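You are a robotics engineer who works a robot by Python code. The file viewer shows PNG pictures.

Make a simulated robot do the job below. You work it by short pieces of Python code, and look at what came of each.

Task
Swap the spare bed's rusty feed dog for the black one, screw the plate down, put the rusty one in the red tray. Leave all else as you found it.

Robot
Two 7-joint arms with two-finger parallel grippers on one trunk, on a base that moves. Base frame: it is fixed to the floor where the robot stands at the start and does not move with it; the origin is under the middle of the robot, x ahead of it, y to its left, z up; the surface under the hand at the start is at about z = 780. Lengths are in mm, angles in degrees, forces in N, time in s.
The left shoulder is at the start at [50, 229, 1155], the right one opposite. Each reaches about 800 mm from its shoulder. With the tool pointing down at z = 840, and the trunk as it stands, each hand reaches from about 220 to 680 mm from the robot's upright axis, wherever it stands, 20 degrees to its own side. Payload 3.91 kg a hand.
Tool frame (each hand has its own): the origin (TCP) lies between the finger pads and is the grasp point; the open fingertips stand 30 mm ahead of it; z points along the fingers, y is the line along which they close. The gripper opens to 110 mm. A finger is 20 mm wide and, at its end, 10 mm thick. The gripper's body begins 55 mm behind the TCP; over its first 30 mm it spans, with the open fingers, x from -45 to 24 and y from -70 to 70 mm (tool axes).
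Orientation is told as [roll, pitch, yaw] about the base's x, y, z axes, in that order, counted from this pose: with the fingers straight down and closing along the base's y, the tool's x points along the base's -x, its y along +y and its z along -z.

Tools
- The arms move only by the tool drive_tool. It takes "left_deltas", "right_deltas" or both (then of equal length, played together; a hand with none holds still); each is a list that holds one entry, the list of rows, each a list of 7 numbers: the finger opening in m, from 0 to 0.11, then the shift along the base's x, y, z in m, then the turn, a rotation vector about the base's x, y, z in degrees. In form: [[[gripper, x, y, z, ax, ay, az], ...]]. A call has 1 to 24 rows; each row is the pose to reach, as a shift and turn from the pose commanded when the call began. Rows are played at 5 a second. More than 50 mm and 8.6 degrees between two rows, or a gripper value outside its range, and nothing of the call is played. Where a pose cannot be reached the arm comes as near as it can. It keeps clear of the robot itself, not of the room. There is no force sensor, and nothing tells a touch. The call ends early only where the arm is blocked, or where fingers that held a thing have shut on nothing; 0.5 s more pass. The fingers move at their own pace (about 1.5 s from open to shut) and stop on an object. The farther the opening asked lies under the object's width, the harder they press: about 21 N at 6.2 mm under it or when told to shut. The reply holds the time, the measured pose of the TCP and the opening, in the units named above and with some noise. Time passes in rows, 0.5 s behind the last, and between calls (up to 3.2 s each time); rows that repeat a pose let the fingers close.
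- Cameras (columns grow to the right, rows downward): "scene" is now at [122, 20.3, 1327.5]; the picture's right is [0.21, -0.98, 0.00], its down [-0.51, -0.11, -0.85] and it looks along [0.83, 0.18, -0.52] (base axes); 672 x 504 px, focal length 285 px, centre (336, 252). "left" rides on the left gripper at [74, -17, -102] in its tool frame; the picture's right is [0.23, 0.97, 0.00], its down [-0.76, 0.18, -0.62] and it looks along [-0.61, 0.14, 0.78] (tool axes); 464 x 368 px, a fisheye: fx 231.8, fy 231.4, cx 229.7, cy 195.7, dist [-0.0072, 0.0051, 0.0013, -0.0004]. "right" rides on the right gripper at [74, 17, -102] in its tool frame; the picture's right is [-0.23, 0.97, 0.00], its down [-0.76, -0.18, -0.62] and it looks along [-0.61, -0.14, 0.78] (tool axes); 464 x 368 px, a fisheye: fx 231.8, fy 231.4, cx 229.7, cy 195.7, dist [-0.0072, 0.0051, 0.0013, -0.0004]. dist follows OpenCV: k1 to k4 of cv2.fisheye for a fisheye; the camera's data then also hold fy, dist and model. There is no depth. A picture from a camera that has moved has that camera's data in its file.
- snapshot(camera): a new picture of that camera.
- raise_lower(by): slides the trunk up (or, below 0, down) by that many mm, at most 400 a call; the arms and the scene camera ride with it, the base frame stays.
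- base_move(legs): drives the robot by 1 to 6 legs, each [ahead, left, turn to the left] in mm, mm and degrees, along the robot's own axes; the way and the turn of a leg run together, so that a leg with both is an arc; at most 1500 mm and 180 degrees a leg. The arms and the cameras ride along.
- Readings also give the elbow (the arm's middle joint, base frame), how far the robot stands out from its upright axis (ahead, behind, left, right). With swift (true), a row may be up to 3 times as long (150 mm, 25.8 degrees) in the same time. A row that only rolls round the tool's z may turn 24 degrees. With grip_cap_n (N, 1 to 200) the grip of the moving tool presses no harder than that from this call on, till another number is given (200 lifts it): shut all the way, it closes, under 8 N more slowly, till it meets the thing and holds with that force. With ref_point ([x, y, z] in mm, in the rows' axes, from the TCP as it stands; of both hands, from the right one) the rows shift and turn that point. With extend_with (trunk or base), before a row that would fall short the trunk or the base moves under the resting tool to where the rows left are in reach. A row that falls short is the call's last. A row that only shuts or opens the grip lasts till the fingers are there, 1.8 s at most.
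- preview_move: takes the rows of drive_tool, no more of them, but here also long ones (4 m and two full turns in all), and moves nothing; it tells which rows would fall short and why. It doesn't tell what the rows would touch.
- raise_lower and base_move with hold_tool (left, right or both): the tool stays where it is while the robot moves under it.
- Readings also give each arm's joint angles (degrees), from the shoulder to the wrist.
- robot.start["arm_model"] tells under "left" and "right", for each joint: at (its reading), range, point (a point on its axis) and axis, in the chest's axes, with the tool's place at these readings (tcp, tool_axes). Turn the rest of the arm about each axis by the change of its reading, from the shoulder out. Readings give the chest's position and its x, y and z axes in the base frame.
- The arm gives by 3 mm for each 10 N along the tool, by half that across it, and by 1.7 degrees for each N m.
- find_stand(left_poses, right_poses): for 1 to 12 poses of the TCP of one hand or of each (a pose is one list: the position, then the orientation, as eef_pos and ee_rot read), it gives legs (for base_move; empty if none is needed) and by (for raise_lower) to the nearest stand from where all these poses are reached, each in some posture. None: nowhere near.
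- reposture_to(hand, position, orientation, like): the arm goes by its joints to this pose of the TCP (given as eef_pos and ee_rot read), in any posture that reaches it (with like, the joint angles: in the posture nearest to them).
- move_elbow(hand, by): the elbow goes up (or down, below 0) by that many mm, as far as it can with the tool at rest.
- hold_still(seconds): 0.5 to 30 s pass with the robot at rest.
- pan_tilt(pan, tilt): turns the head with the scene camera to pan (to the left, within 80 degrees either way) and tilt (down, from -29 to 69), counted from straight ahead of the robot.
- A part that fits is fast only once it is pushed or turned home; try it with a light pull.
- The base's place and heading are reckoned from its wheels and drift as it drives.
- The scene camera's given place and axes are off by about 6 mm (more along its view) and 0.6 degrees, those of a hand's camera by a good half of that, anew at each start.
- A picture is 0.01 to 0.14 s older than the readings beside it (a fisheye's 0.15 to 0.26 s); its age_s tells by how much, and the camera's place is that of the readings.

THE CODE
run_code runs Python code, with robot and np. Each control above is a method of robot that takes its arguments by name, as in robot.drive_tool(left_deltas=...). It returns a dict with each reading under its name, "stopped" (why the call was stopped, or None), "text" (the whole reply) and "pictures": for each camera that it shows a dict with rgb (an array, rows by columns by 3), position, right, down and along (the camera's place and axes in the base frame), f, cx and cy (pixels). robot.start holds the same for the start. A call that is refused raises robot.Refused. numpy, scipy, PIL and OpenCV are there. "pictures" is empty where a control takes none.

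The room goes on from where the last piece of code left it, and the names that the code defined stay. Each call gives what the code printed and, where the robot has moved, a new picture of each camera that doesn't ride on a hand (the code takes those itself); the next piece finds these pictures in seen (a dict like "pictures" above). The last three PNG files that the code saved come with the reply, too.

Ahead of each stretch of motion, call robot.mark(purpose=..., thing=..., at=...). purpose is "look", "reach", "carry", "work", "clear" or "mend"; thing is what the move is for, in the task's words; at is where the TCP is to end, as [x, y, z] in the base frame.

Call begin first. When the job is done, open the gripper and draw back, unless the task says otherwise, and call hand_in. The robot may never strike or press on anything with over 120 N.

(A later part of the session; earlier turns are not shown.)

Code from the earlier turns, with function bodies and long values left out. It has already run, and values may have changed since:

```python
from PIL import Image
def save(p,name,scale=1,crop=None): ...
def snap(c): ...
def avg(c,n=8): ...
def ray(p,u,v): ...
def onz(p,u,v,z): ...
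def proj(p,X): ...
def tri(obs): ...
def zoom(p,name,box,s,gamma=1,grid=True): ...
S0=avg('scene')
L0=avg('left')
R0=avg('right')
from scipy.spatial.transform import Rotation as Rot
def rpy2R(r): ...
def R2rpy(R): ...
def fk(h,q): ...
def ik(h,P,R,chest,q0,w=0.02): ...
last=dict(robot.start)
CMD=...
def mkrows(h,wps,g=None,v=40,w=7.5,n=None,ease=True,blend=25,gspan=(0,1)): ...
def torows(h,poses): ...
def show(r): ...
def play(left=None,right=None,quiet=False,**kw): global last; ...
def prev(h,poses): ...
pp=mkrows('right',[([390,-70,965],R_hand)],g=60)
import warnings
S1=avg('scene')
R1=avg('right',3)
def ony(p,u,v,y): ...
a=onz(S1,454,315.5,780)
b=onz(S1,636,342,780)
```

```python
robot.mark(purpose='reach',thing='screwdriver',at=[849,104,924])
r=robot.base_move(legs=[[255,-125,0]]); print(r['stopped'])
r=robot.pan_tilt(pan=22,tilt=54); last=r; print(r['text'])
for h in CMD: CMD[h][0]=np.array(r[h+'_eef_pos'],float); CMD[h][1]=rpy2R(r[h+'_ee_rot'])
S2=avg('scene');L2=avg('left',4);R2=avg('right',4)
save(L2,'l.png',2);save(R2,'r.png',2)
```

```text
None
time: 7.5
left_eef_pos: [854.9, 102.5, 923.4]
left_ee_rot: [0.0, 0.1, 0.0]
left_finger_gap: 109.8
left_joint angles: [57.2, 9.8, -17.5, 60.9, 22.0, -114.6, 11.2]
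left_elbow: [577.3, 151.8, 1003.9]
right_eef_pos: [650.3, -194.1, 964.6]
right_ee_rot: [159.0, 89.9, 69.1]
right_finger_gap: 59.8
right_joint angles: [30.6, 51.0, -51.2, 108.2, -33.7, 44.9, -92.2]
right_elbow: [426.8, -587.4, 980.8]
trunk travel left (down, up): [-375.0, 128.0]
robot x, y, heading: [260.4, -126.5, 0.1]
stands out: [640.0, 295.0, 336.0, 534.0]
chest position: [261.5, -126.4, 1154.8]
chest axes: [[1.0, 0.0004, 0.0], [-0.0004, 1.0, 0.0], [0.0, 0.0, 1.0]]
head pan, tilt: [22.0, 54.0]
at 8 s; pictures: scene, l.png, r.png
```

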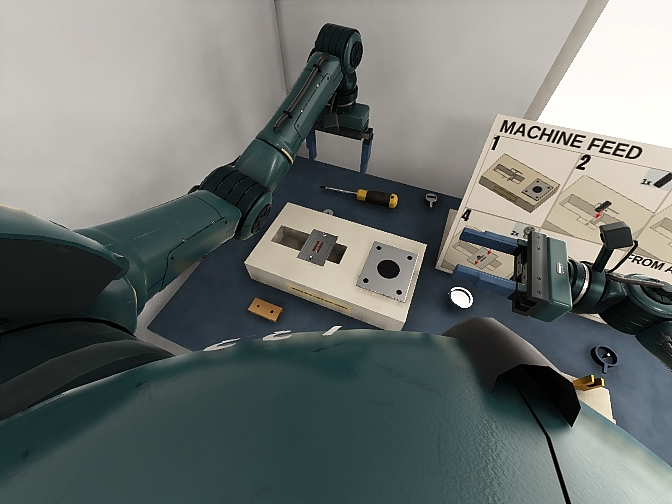

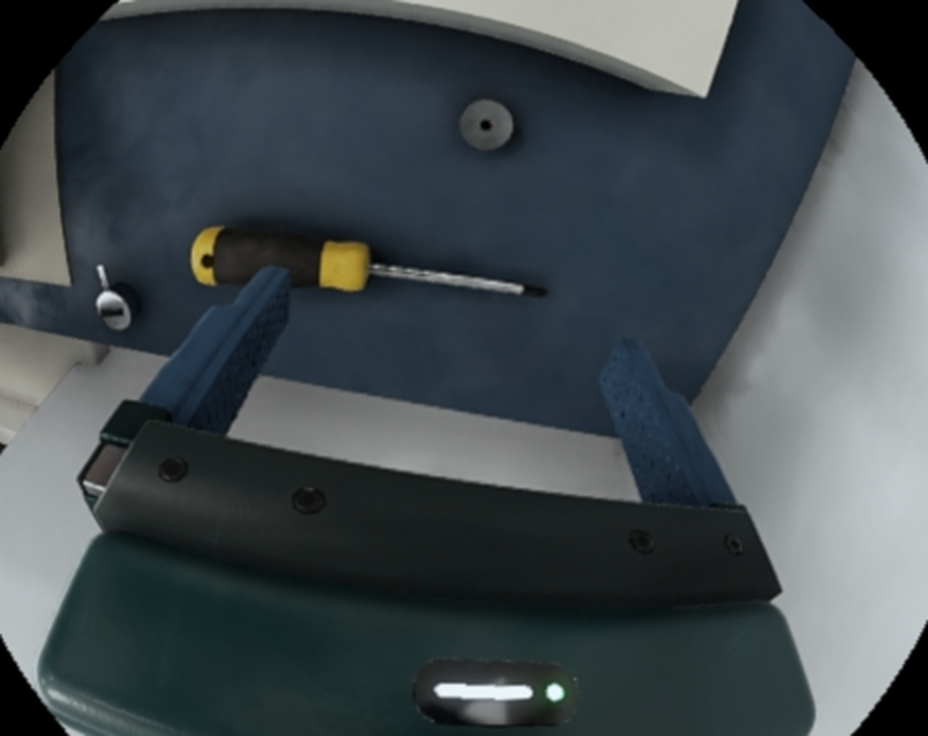

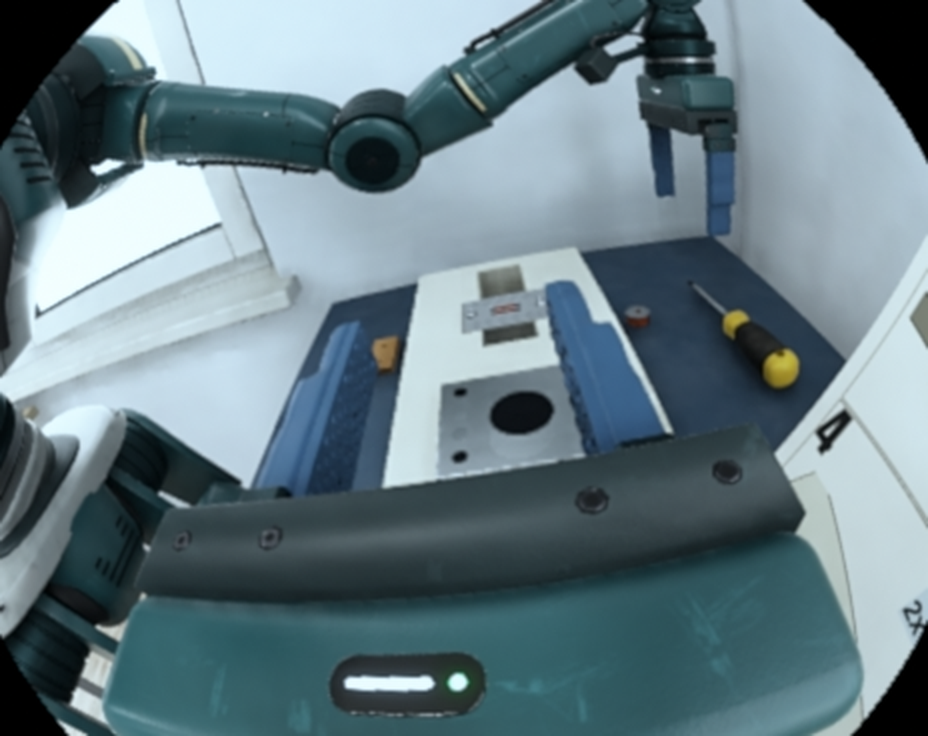

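```python
zoom(L2,'l.png',(85,100,285,165),6,0.6);zoom(R2,'r.png',(335,130,410,205),10,0.6);zoom(S2,'s.png',(312,175,405,220),12,0.6)
for p in (S2,L2,R2): print(p['position'])
```

```text
[ 361.1  -97.3 1293.3]
[ 781.8   87.3 1027. ]
[ 669.  -297.5 1039.6]
at 8 s; pictures: l.png, r.png, s.png
```

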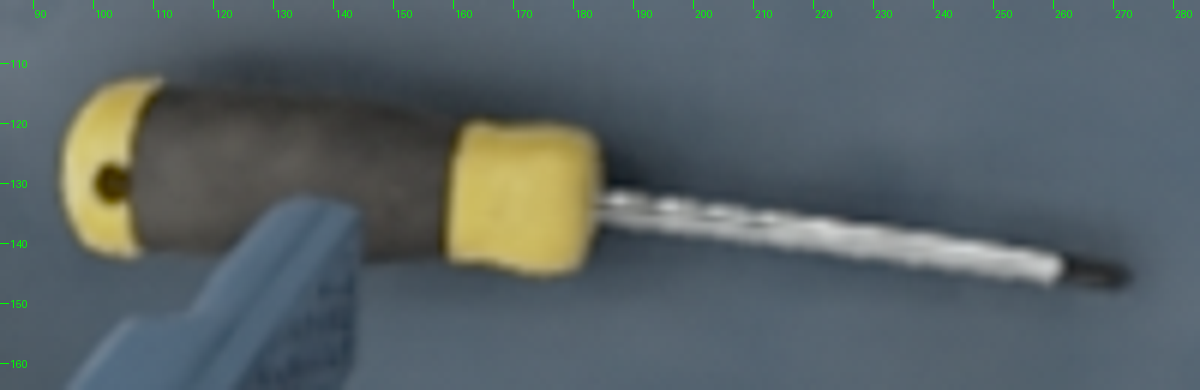

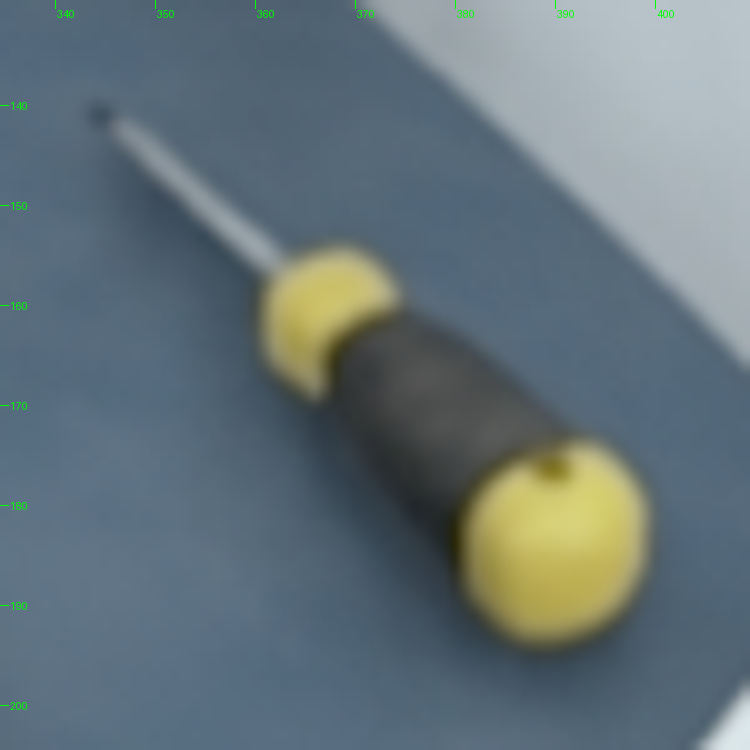

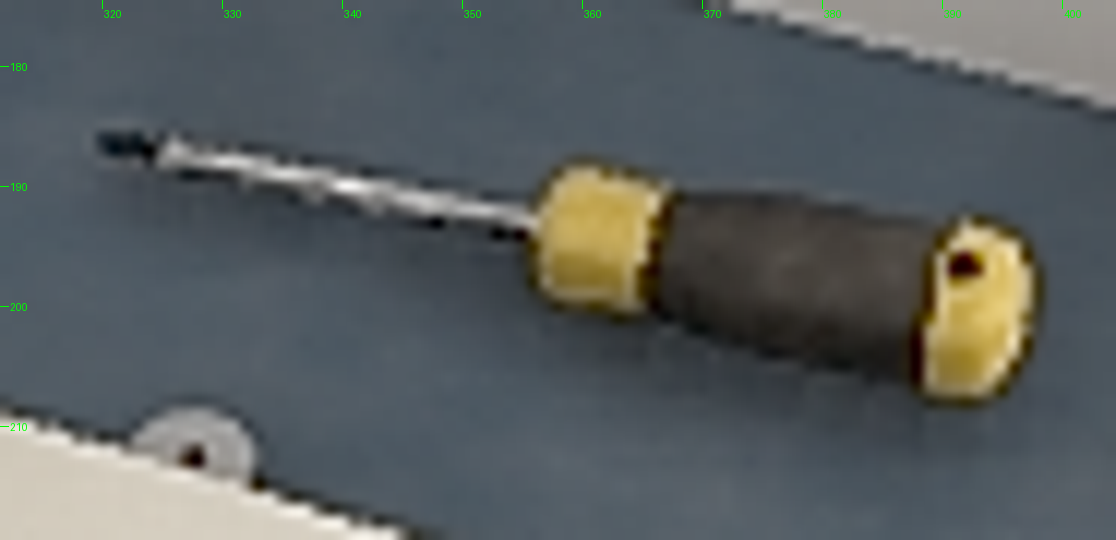

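```python
print('tip',tri([(S2,319.3,186),(L2,273.5,145.6),(R2,343.5,140.2)]),tri([(L2,273.5,145.6),(R2,343.5,140.2)]))
print('hole',tri([(S2,391.8,196.5),(L2,103.3,129.8),(R2,389.6,176.1)]),tri([(L2,103.3,129.8),(R2,389.6,176.1)]))
print('collar',tri([(S2,361.5,194.2),(L2,172,132.3),(R2,367.5,161.7)]),tri([(L2,172,132.3),(R2,367.5,161.7)]))
print('endcap',tri([(S2,391.5,200.3),(L2,107,127.5),(R2,389.8,183.8)]))
print('bobbin',tri([(S2,327.6,212.5),(L2,242.8,62.3),(R2,318.7,155)]))
print('bed corner',tri([(S2,289,202.5),(L2,353,48),(R2,288,124)]))
print('table corner',tri([(L2,318,218),(R2,355,118.5)]))
for u,v in [(273.5,145.6),(184.5,133.7),(176,119.8),(176,145.2),(162,119.8),(160,143),(140,115.5),(146,143),(110,112.3),(107,142.3),(95,128)]: print((u,v),onz(L2,u,v,794))
for n,(u,v),z in [('near screw',(313.7,259),843),('far screw',(323.5,236.5),843)]: print(n,onz(S2,u,v,z))
zoom(S2,'s.png',(265,215,355,275),12);zoom(R2,'r.png',(220,125,290,180),14)
```

```text
tip (array([882.91, 162.85, 787.42]), [array([-0.4,  0.4]), array([-0.3, -1.2]), array([ 0.8, -0.5])]) (array([883.18, 164.45, 785.71]), [array([ 0.7, -1.3]), array([ 0.6, -0.2])])
hole (array([889.22, -27.56, 812.56]), [array([-0.8,  0. ]), array([-0.4, -1.6]), array([ 1.4, -0.2])]) (array([889.13, -26.26, 812.3 ]), [array([ 0.7, -1.6]), array([ 0.9, -0.5])])
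collar (array([886.97,  47.94, 795.88]), [array([-0.7,  0. ]), array([-0.1, -2.4]), array([ 1.5, -0.5])]) (array([886.98,  49.14, 795.37]), [array([ 1.1, -2.4]), array([ 1.2, -0.6])])
endcap (array([892.26, -29.28, 797.88]), [array([-0.4,  0.1]), array([ 0.3, -2.1]), array([ 1.5, -0.5])])
bobbin (array([799.51, 103.93, 792.69]), [array([-0.7, -0.1]), array([-0.6, -1.5]), array([0.9, 0. ])])
bed corner (array([753.99, 179.85, 840.25]), [array([-1.5, -0.5]), array([-4.2, -1.8]), array([ 0.4, -0.3])])
table corner (array([968.15, 265.63, 794.77]), [array([ 1.1, -2.7]), array([ 1.2, -0.8])])
(273.5, 145.6) [881.41 161.55 794.  ]
(184.5, 133.7) [889.71  62.14 794.  ]
(176, 119.8) [875.13  50.66 794.  ]
(176, 145.2) [905.75  54.43 794.  ]
(162, 119.8) [877.78  35.27 794.  ]
(160, 143) [906.47  35.58 794.  ]
(140, 115.5) [876.57   9.66 794.  ]
(146, 143) [909.46  18.75 794.  ]
(110, 112.3) [877.27 -27.58 794.  ]
(107, 142.3) [916.65 -32.44 794.  ]
(95, 128) [899.52 -48.64 794.  ]
near screw [632.72  58.92 843.  ]
far screw [690.77  63.68 843.  ]
at 8 s; pictures: s.png, r.png
```

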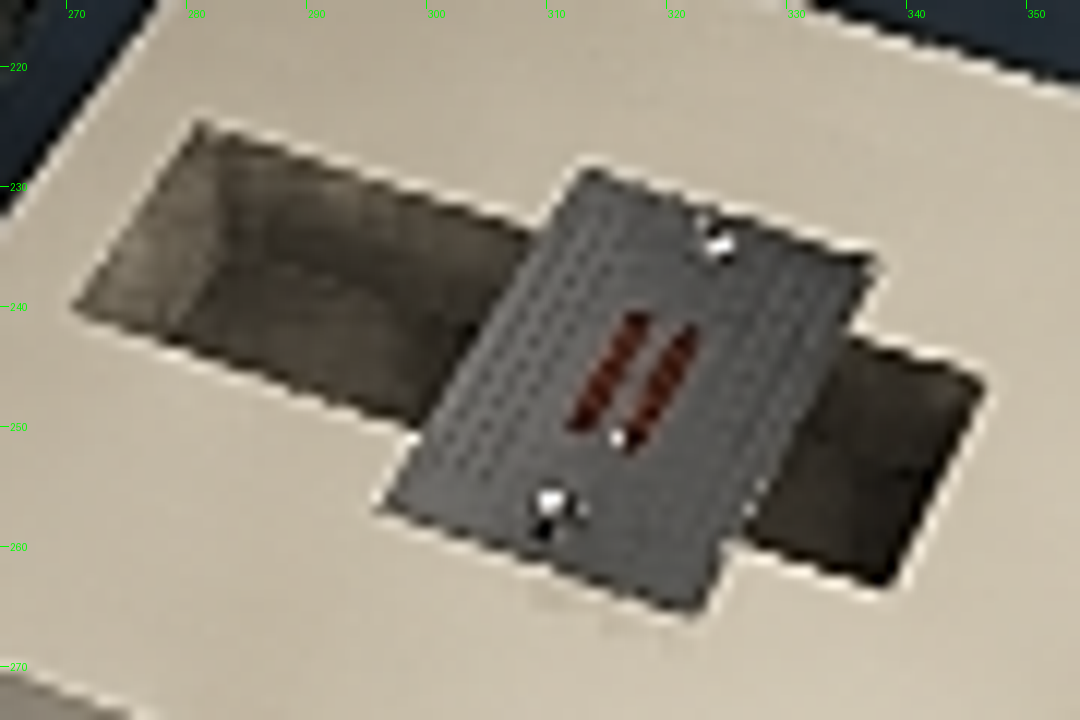

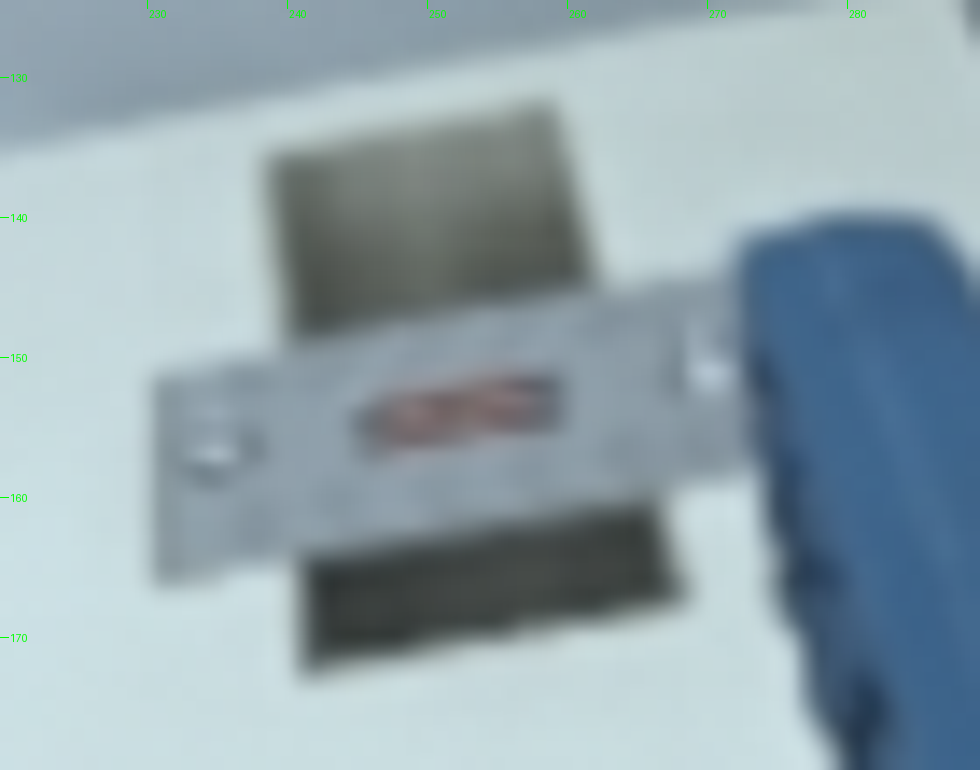

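```python
SD_home=np.array([889.5,38,815.])
prev('left',mkrows('left',[([889.5,38,862],[0,0,-86.5]),(SD_home,None)],g=56))
robot.mark(purpose='reach',thing='screwdriver',at=SD_home.tolist())
play(left=mkrows('left',[([889.5,38,862],[0,0,-86.5])],g=56))
L3=avg('left',4);R3=avg('right',4)
save(L3,'l.png',2);zoom(R3,'r.png',(320,80,440,210),7)
print(proj(L3,[[883,163,786],[888,48,795],[893,-29,798],[889.5,38,795]]))
```

```text
every row is in reach
t 10.9 stopped: None | chest [261.5, -126.4, 1154.8]
  left [889.6, 38.5, 862.9] [-0.2, -0.4, -86.6] gap 55.8 cmd [889.5  38.  862. ] q [65.3, 4.1, -35.0, 36.4, 33.5, -95.6, -70.1] elb [599.3, 113.3, 1038.6]
  right [650.2, -194.1, 964.7] [158.2, 89.7, 68.2] gap 59.8 cmd [ 650.3 -194.1  964.6] q [30.6, 51.0, -51.2, 108.2, -33.7, 44.9, -92.2] elb [426.8, -587.4, 980.8]
[[272.96 -11.56]
 [232.51 128.85]
 [214.04 204.11]
 [230.68 140.24]]
at 11 s; pictures: scene, l.png, r.png
```

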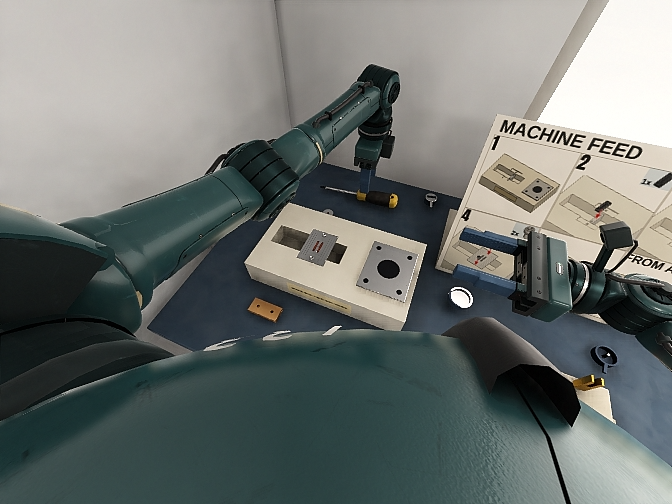

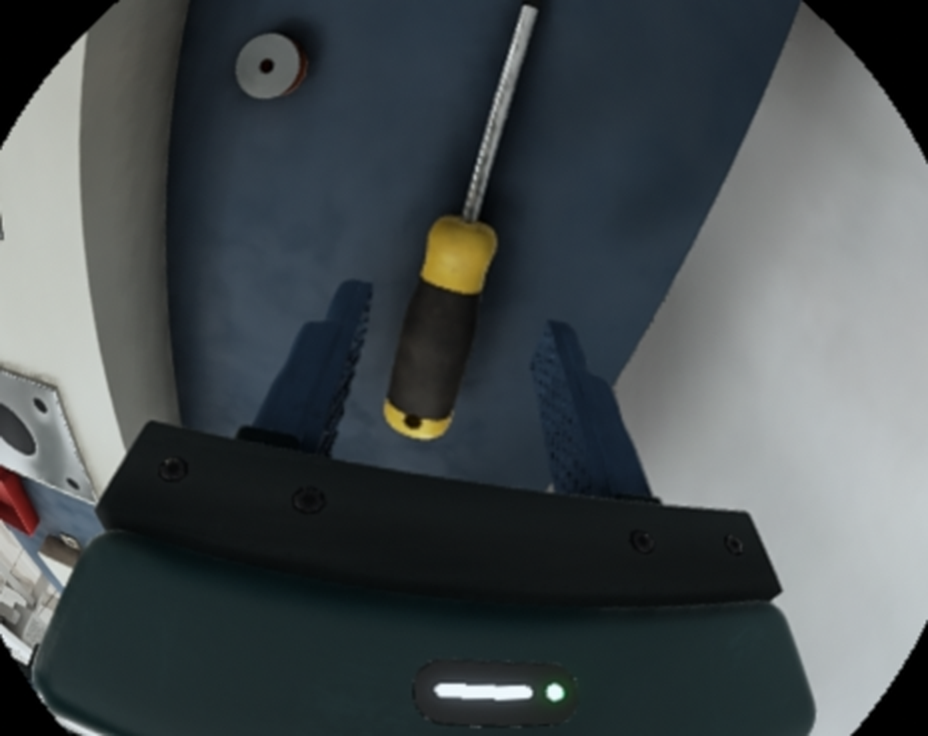

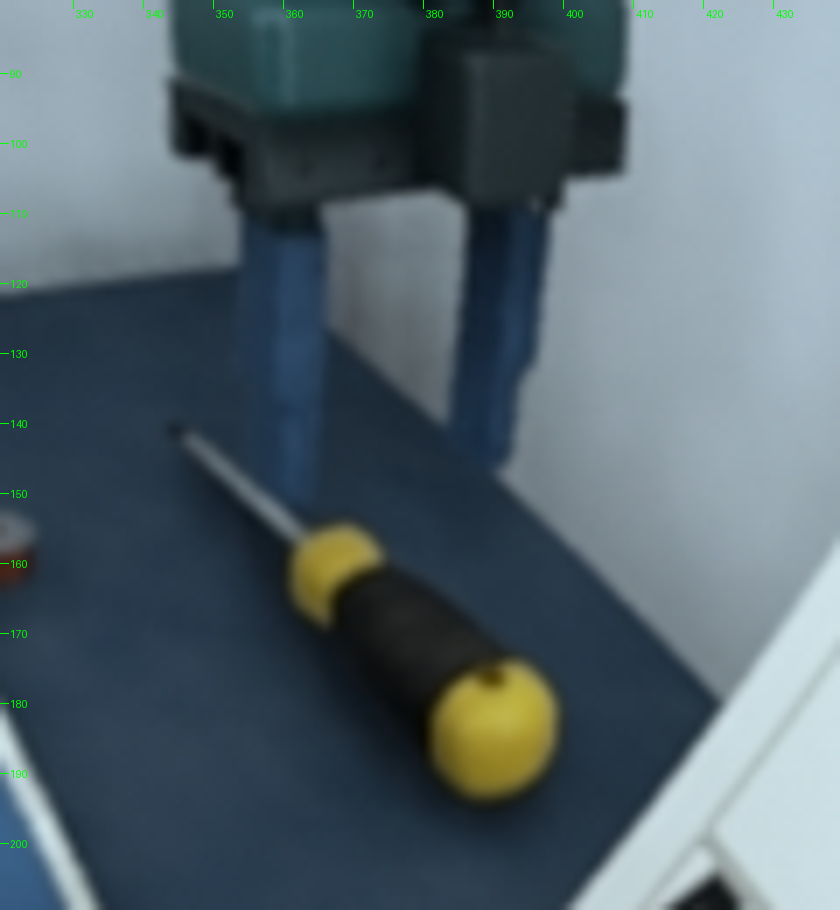

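```python
def nomcam(h):
    s=1 if h=='left' else -1
    p={'left':L0,'right':R0}[h]
    M=np.array([[0.2268*s,0.9739,0],[-0.7622,0.1775*s,-0.6225],[-0.6062,0.1412*s,0.7826]]).T
    U,_,V=np.linalg.svd(M); return np.array([74,-17*s,-102.]),U@V
CAL={h:nomcam(h) for h in ('left','right')}
def camat(p,h,P,R,cal=None):
    t,M=(cal or CAL[h]); q=dict(p); q['position']=np.array(P)+R@t; W=R@M
    q['right'],q['down'],q['along']=W[:,0],W[:,1],W[:,2]; return q
def toolcam(p,h): return camat(p,h,np.zeros(3),np.eye(3))
def zoomp(p,name,box,s,pts,gamma=1,lines=()):
    from PIL import ImageDraw
    zoom(p,name,box,s,gamma); im=Image.open(name); d=ImageDraw.Draw(im)
    f=lambda X:tuple((proj(p,X)+.5-np.array(box[:2]))*s)
    for X in pts:
        x,y=f(X); d.ellipse([x-2,y-2,x+2,y+2],fill=(255,0,255))
    for ln in lines:
        ln=np.array(ln,float)
        for a,b in zip(ln[:-1],ln[1:]): d.line([f(a+(b-a)*t) for t in np.linspace(0,1,8)],fill=(255,0,255))
    im.save(name)
tc=toolcam(L3,'left')
zoomp(tc,'l.png',(140,100,320,230),6,[[x,y,30] for x in(-10,10) for y in (-27.9,27.9,-37.9,37.9)],0.55,[[[120,0,73],[-80,0,65]]])
tc=toolcam(R3,'right')
zoomp(tc,'r.png',(130,110,330,240),6,[[x,y,30] for x in(-10,10) for y in (-29.9,29.9,-39.9,39.9)],0.7)
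print(tri([(L2,103.3,129.8),(L3,206.3,210.5)]),tri([(L2,242.8,62.3),(L3,133,32.7)]),tri([(L2,172,132.3),(L3,229.7,127)]))
print(L3['position'],camat(L3,'left',last['left_eef_pos'],rpy2R(last['left_ee_rot']))['position'])
print([snap('left')['position'] for i in range(3)])
```

```text
(array([886.25, -22.08, 818.97]), [array([ 1.2, -1.1]), array([0.8, 1.9])]) (array([799.86, 105.15, 802.11]), [array([ 1.1, -0. ]), array([0.1, 1.3])]) (array([885.22,  50.9 , 803.71]), [array([ 1.2, -0.6]), array([0.4, 1.8])])
[866.8 114.  965.7] [868.55 112.09 964.44]
[array([866.8, 114. , 965.7]), array([866.8, 114. , 965.7]), array([866.8, 114. , 965.7])]
at 11 s; pictures: l.png, r.png
```

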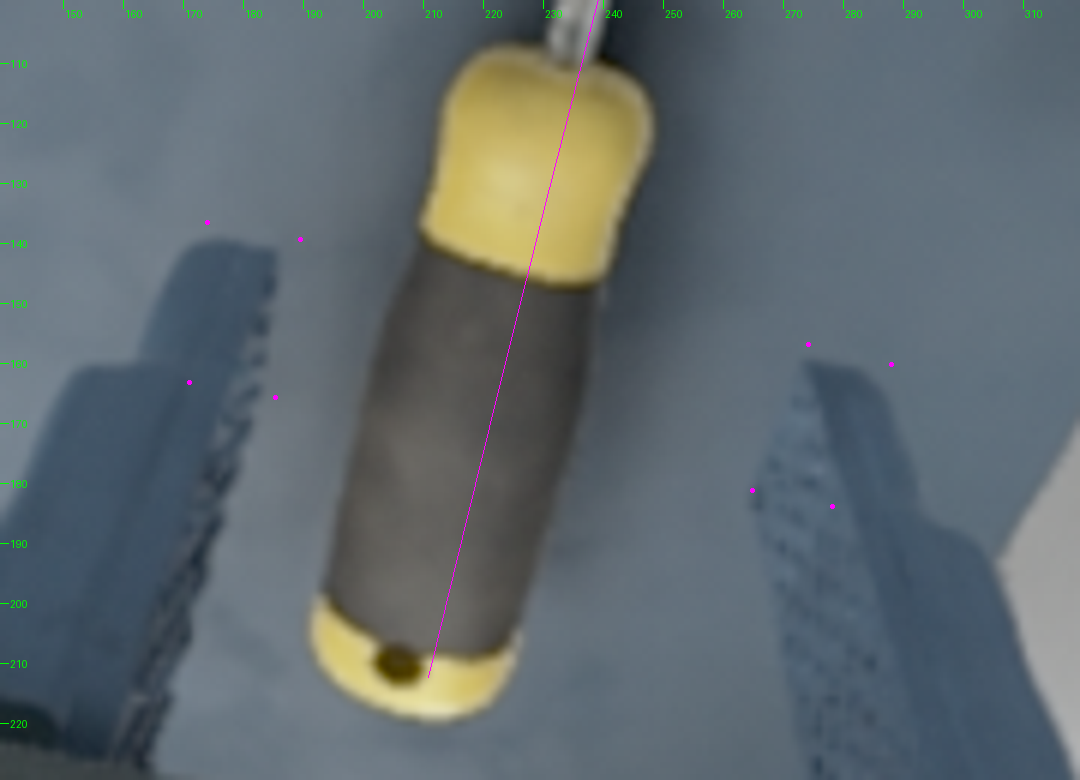

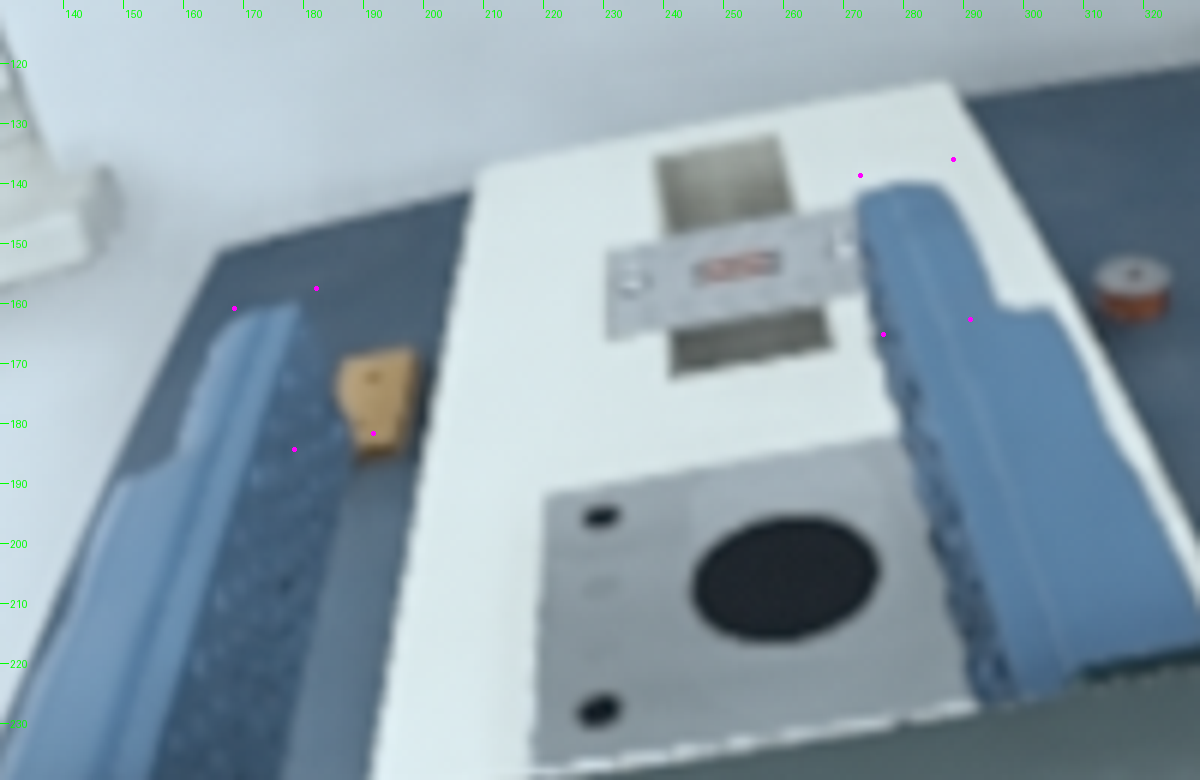

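```python
LOG=[]
_show=show
CH=np.array([260.9,-126.4,1154.3])
def fkw(h,r=None):
    r=r or last
    p,R,_=fk(h,r[h+'_joint angles']); return CHR@p+CH,CHR@R
CHR=np.eye(3)
def show(r):
    print('t',r.get('time'),'stopped:',r['stopped'],'| chest',r.get('chest position'),r.get('trunk travel left (down, up)'))
    LOG.append(({k:v for k,v in r.items() if k!='pictures'},{h:[np.array(CMD[h][0]),np.array(CMD[h][1]),CMD[h][2]] for h in CMD}))
    for h in ('left','right'):
        p,R=fkw(h,r); c=CMD[h]
        print(' ',h[0],'cmd',c[0],R2rpy(c[1]),'gap',r[h+'_finger_gap'],'| meas-cmd',np.array(r[h+'_eef_pos'])-c[0],'fk-cmd',p-c[0],Rot.from_matrix(R@c[1].T).as_rotvec(degrees=True),'\n     q',r[h+'_joint angles'],'elb',r[h+'_elbow'])
show(last)
SD_home=np.array([889.,38,817.])
pp=mkrows('left',[(SD_home,None)],v=25)
play(left=pp+[(pp[-1][0],pp[-1][1],0)])
L4=avg('left',4);R4=avg('right',4)
save(L4,'l.png',2);zoom(R4,'r.png',(320,80,440,210),7)
```

```text
t 10.9 stopped: None | chest [261.5, -126.4, 1154.8] [-375.0, 128.0]
  l cmd [889.5  38.  862. ] [  0.    0.  -86.5] gap 55.8 | meas-cmd [0.1 0.5 0.9] fk-cmd [ 0.41  0.08 -0.25] [-0.23  0.16 -0.08] 
     q [65.3, 4.1, -35.0, 36.4, 33.5, -95.6, -70.1] elb [599.3, 113.3, 1038.6]
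  r cmd [ 650.3 -194.1  964.6] [159.   89.9  69.1] gap 59.8 | meas-cmd [-0.1  0.   0.1] fk-cmd [-0.34 -1.43 -0.02] [ 0.11 -0.09 -0.08] 
     q [30.6, 51.0, -51.2, 108.2, -33.7, 44.9, -92.2] elb [426.8, -587.4, 980.8]
t 13.0 stopped: None | chest [261.6, -126.4, 1154.8] [-375.0, 128.0]
  l cmd [889.  38. 817.] [  0.    0.  -86.5] gap 27.1 | meas-cmd [ 1.7  2.  -0.2] fk-cmd [ 1.4   2.06 -0.9 ] [-0.19  0.13  0.06] 
     q [64.5, 2.0, -35.4, 27.8, 32.6, -87.7, -72.6] elb [596.8, 99.7, 1034.3]
  r cmd [ 650.3 -194.1  964.6] [159.   89.9  69.1] gap 59.8 | meas-cmd [0.  0.  0.1] fk-cmd [-0.34 -1.43 -0.02] [ 0.11 -0.09 -0.08] 
     q [30.6, 51.0, -51.2, 108.2, -33.7, 44.9, -92.2] elb [426.8, -587.4, 980.8]
at 13 s; pictures: scene, l.png, r.png
```

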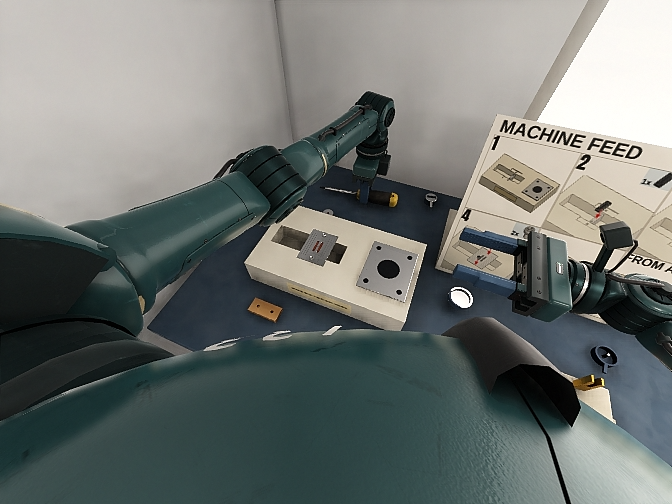

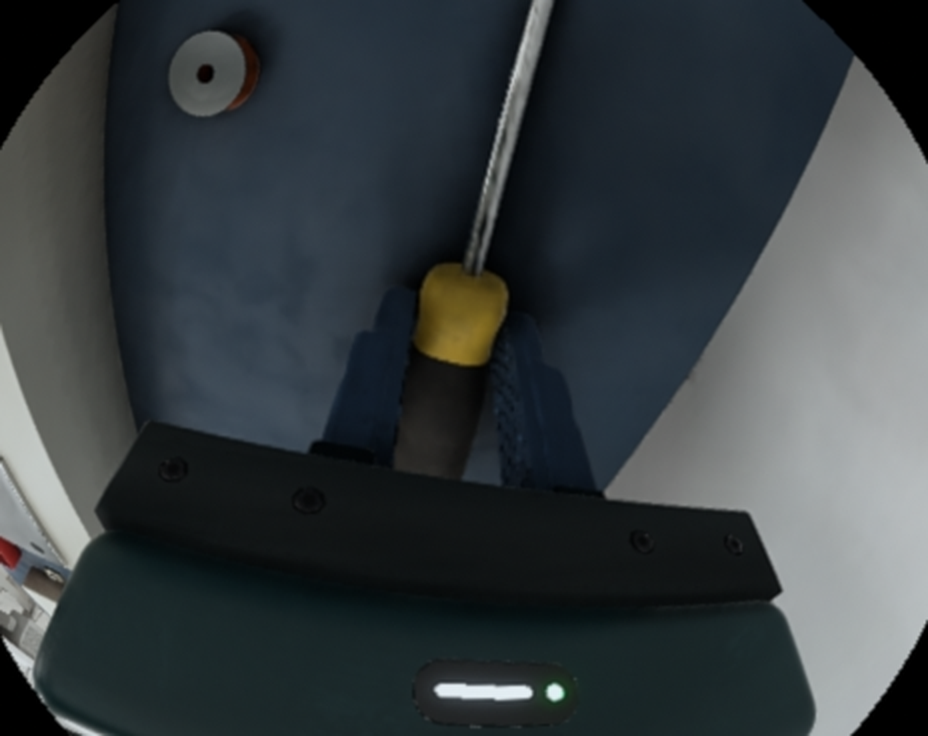

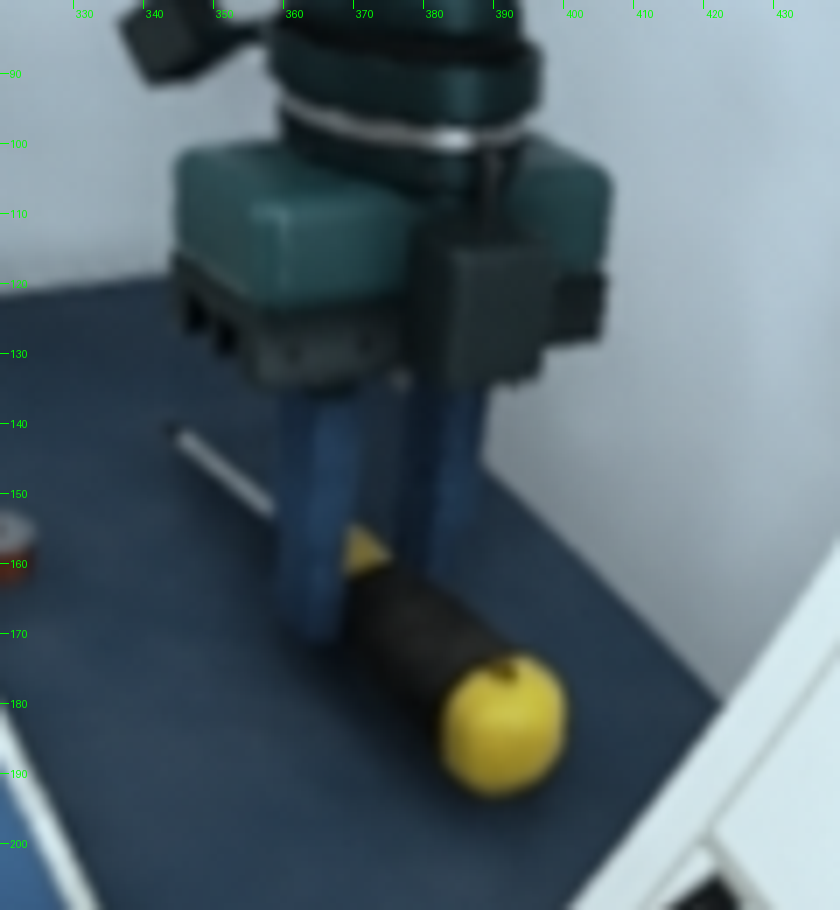

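```python
SD_home_fk=fkw('left')
robot.mark(purpose='carry',thing='screwdriver',at=[889,38,927])
r=robot.raise_lower(by=110,hold_tool='right'); last=r; print(r['text'])
CH=CH+[0,0,110]; CMD['left'][0]=CMD['left'][0]+[0,0,110]
show(r)
for n,P,o in [('holder',[525,117,825],[0,0,0]),('holder90',[525,117,825],[0,0,-90]),('dog-90',[507,-85,813],[0,0,-90]),('dog90',[507,-85,813],[0,0,90]),('tray',[495,-270,820],[0,0,0]),('tray',[495,-270,820],[0,0,-90]),('plate',[662,67,850],[0,0,0]),('plate',[662,67,850],[0,0,-179])]:
    print(n,end=' ');prev('left',[(np.array([640,20,930.]),rpy2R([0,0,-90]),0),(np.array(P,float),rpy2R(o),0)])
```

```text
time: 15.7
left_eef_pos: [891.1, 39.2, 863.8]
left_ee_rot: [-0.2, -0.4, -86.5]
left_finger_gap: 27.1
left_joint angles: [64.6, 2.1, -35.9, 27.9, 33.1, -87.8, -72.5]
left_elbow: [598.3, 102.8, 1080.8]
right_eef_pos: [650.2, -193.9, 964.4]
right_ee_rot: [165.2, 89.8, 75.4]
right_finger_gap: 59.8
right_joint angles: [26.8, 47.9, -52.0, 102.2, -33.7, 47.9, -98.9]
right_elbow: [420.4, -575.7, 1007.6]
trunk travel left (down, up): [-421.0, 82.0]
robot x, y, heading: [260.4, -126.5, 0.1]
stands out: [687.0, 295.0, 296.0, 522.0]
chest position: [260.6, -126.3, 1200.7]
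chest axes: [[1.0, 0.0004, -0.0001], [-0.0004, 1.0, 0.0], [0.0001, 0.0, 1.0]]
head pan, tilt: [22.0, 54.0]
stopped: the arm was blocked (the scanner: something stands in the trunk's way); the commanded pose is now the measured one
t 15.7 stopped: the arm was blocked (the scanner: something stands in the trunk's way); the commanded pose is now the measured one | chest [260.6, -126.3, 1200.7] [-421.0, 82.0]
  l cmd [889.  38. 927.] [  0.    0.  -86.5] gap 27.1 | meas-cmd [  2.1   1.2 -63.2] fk-cmd [ 1.28  1.83 -0.16] [-0.18  0.18  0.  ] 
     q [64.6, 2.1, -35.9, 27.9, 33.1, -87.8, -72.5] elb [598.3, 102.8, 1080.8]
  r cmd [ 650.3 -194.1  964.6] [159.   89.9  69.1] gap 59.8 | meas-cmd [-0.1  0.2 -0.2] fk-cmd [-1.49 -0.97 63.61] [0.12 0.03 0.09] 
     q [26.8, 47.9, -52.0, 102.2, -33.7, 47.9, -98.9] elb [420.4, -575.7, 1007.6]
holder every row is in reach
holder90 every row is in reach
dog-90 every row is in reach
dog90 every row is in reach
tray every row is in reach
tray every row is in reach
plate every row is in reach
plate every row is in reach
at 16 s; pictures: scene
```

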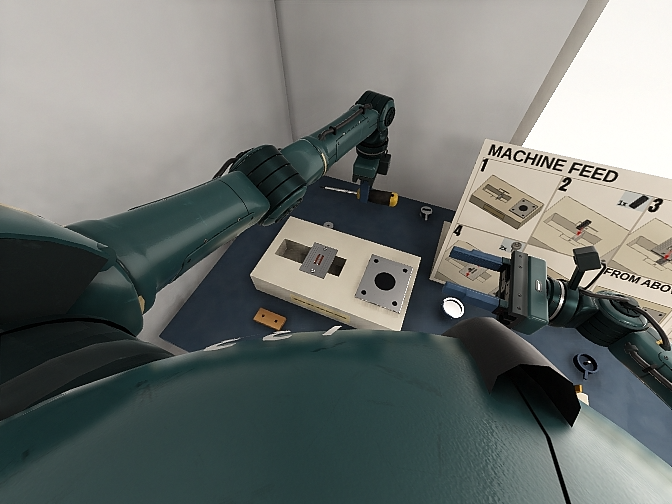

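```python
CH=np.array([260.9,-126.4,1200.7])
CMD['left'][0]=np.array([890.5,39.6,863.4]);CMD['left'][1]=fkw('left')[1]
CMD['right'][0]=np.array([649.5,-194.7,964.5])
for n,P,o in [('holder',[525,117,825],[0,0,0]),('holder90',[525,117,825],[0,0,-90]),('dog-90',[507,-85,813],[0,0,-90]),('dog90',[507,-85,813],[0,0,90]),('tray',[495,-270,820],[0,0,0]),('tray',[495,-270,820],[0,0,-90]),('plate',[662,67,850],[0,0,0])]:
    print(n,end=' ');prev('left',[(np.array([640,20,930.]),rpy2R([0,0,-45]),0),(np.array(P,float)+[0,0,70],rpy2R(o),0),(np.array(P,float),rpy2R(o),0)])
prev('right',[(np.array([632,67,1030.]),rpy2R([0,0,-90]),60),(np.array([692,67,1015.]),rpy2R([0,0,-90]),60)])
RL_h=Rot.from_euler('x',3.5,degrees=True).as_matrix()@rpy2R([0,0,-90])
robot.mark(purpose='carry',thing='screwdriver',at=[650,-60,985])
play(left=mkrows('left',[([850,30,905],None),([650,-60,985],RL_h)]))
L5=avg('left',4);R5=avg('right',4);S5=avg('scene',4)
save(L5,'l.png',2);save(R5,'r.png',2)
```

```text
holder every row is in reach
holder90 every row is in reach
dog-90 every row is in reach
dog90 left hand would fall short: row 2 (row 2: joint 6, 7 at its end (1 is at the shoulder); short by 6.0 mm and 4.0 degrees; another posture of the arm reaches the last pose; with extend_with the robot looks for a place from which the rows are in reach)
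tray every row is in reach
tray every row is in reach
plate every row is in reach
right hand would fall short: row 1, 2 (row 1: the arm would meet the other arm; short by 37.0 mm and 12.0 degrees; no clear posture reaches the last pose from here; it does with the base 0.0 mm ahead and 100.0 to the left; with extend_with the robot looks for a place from which the rows are in reach)
t 17.8 stopped: None | chest [260.9, -126.0, 1200.3] [-421.0, 82.0]
  l cmd [650. -60. 985.] [  0.    3.5 -90. ] gap 27.0 | meas-cmd [-0.6  0.8 -1.8] fk-cmd [-1.02  1.05 -1.96] [ 0.17 -0.02 -0.04] 
     q [61.7, 21.8, -63.9, 110.4, 68.2, -115.2, -11.9] elb [570.6, 202.2, 1068.6]
  r cmd [ 649.5 -194.7  964.5] [159.   89.9  69.1] gap 59.8 | meas-cmd [ 0.7  0.8 -0.1] fk-cmd [-0.21 -0.72 -0.39] [ 0.07 -0.03  0.01] 
     q [26.8, 47.9, -52.0, 102.1, -33.7, 47.9, -99.0] elb [423.8, -576.4, 1008.6]
at 18 s; pictures: scene, l.png, r.png
```

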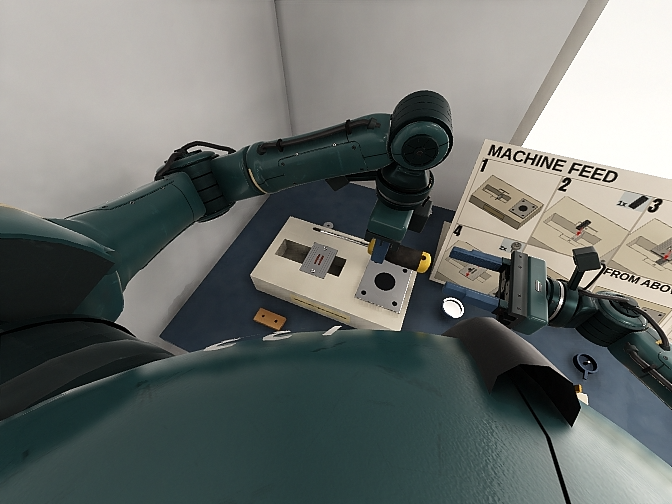

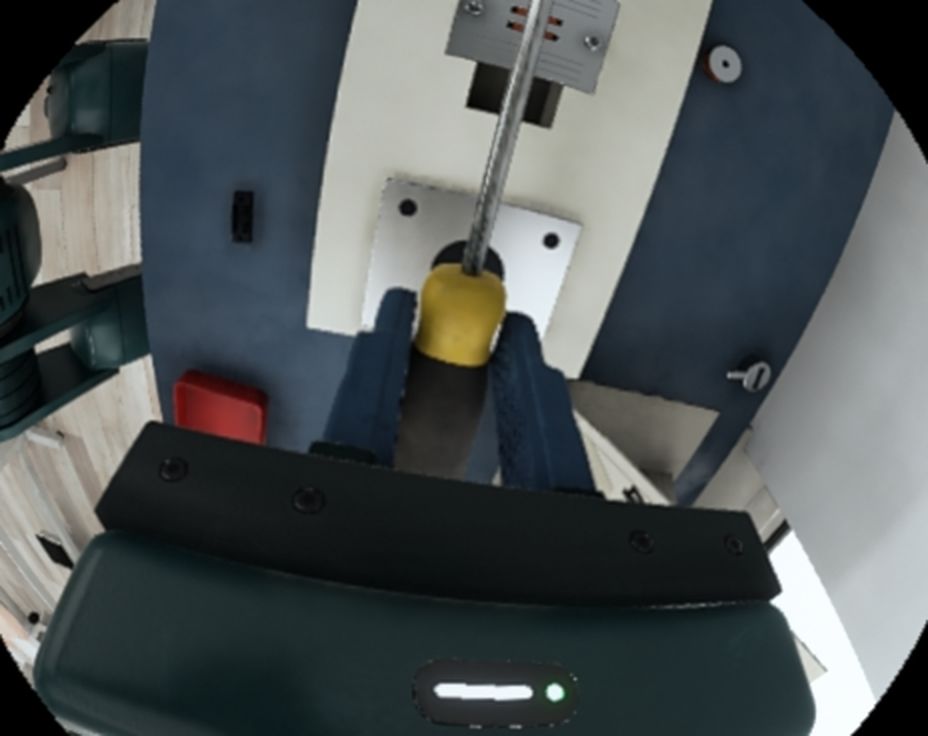

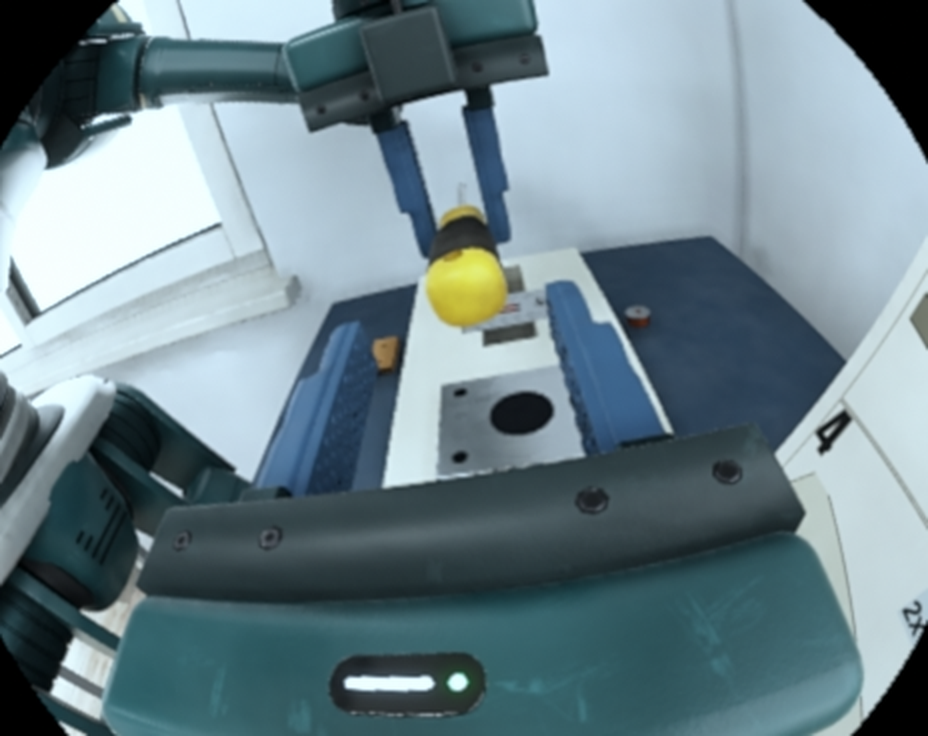

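```python
zoom(R5,'r.png',(195,80,275,180),10);zoom(S5,'s.png',(300,205,520,325),6,0.7);zoom(L5,'l.png',(170,0,390,135),6)
```

```text
at 18 s; pictures: r.png, s.png, l.png
```

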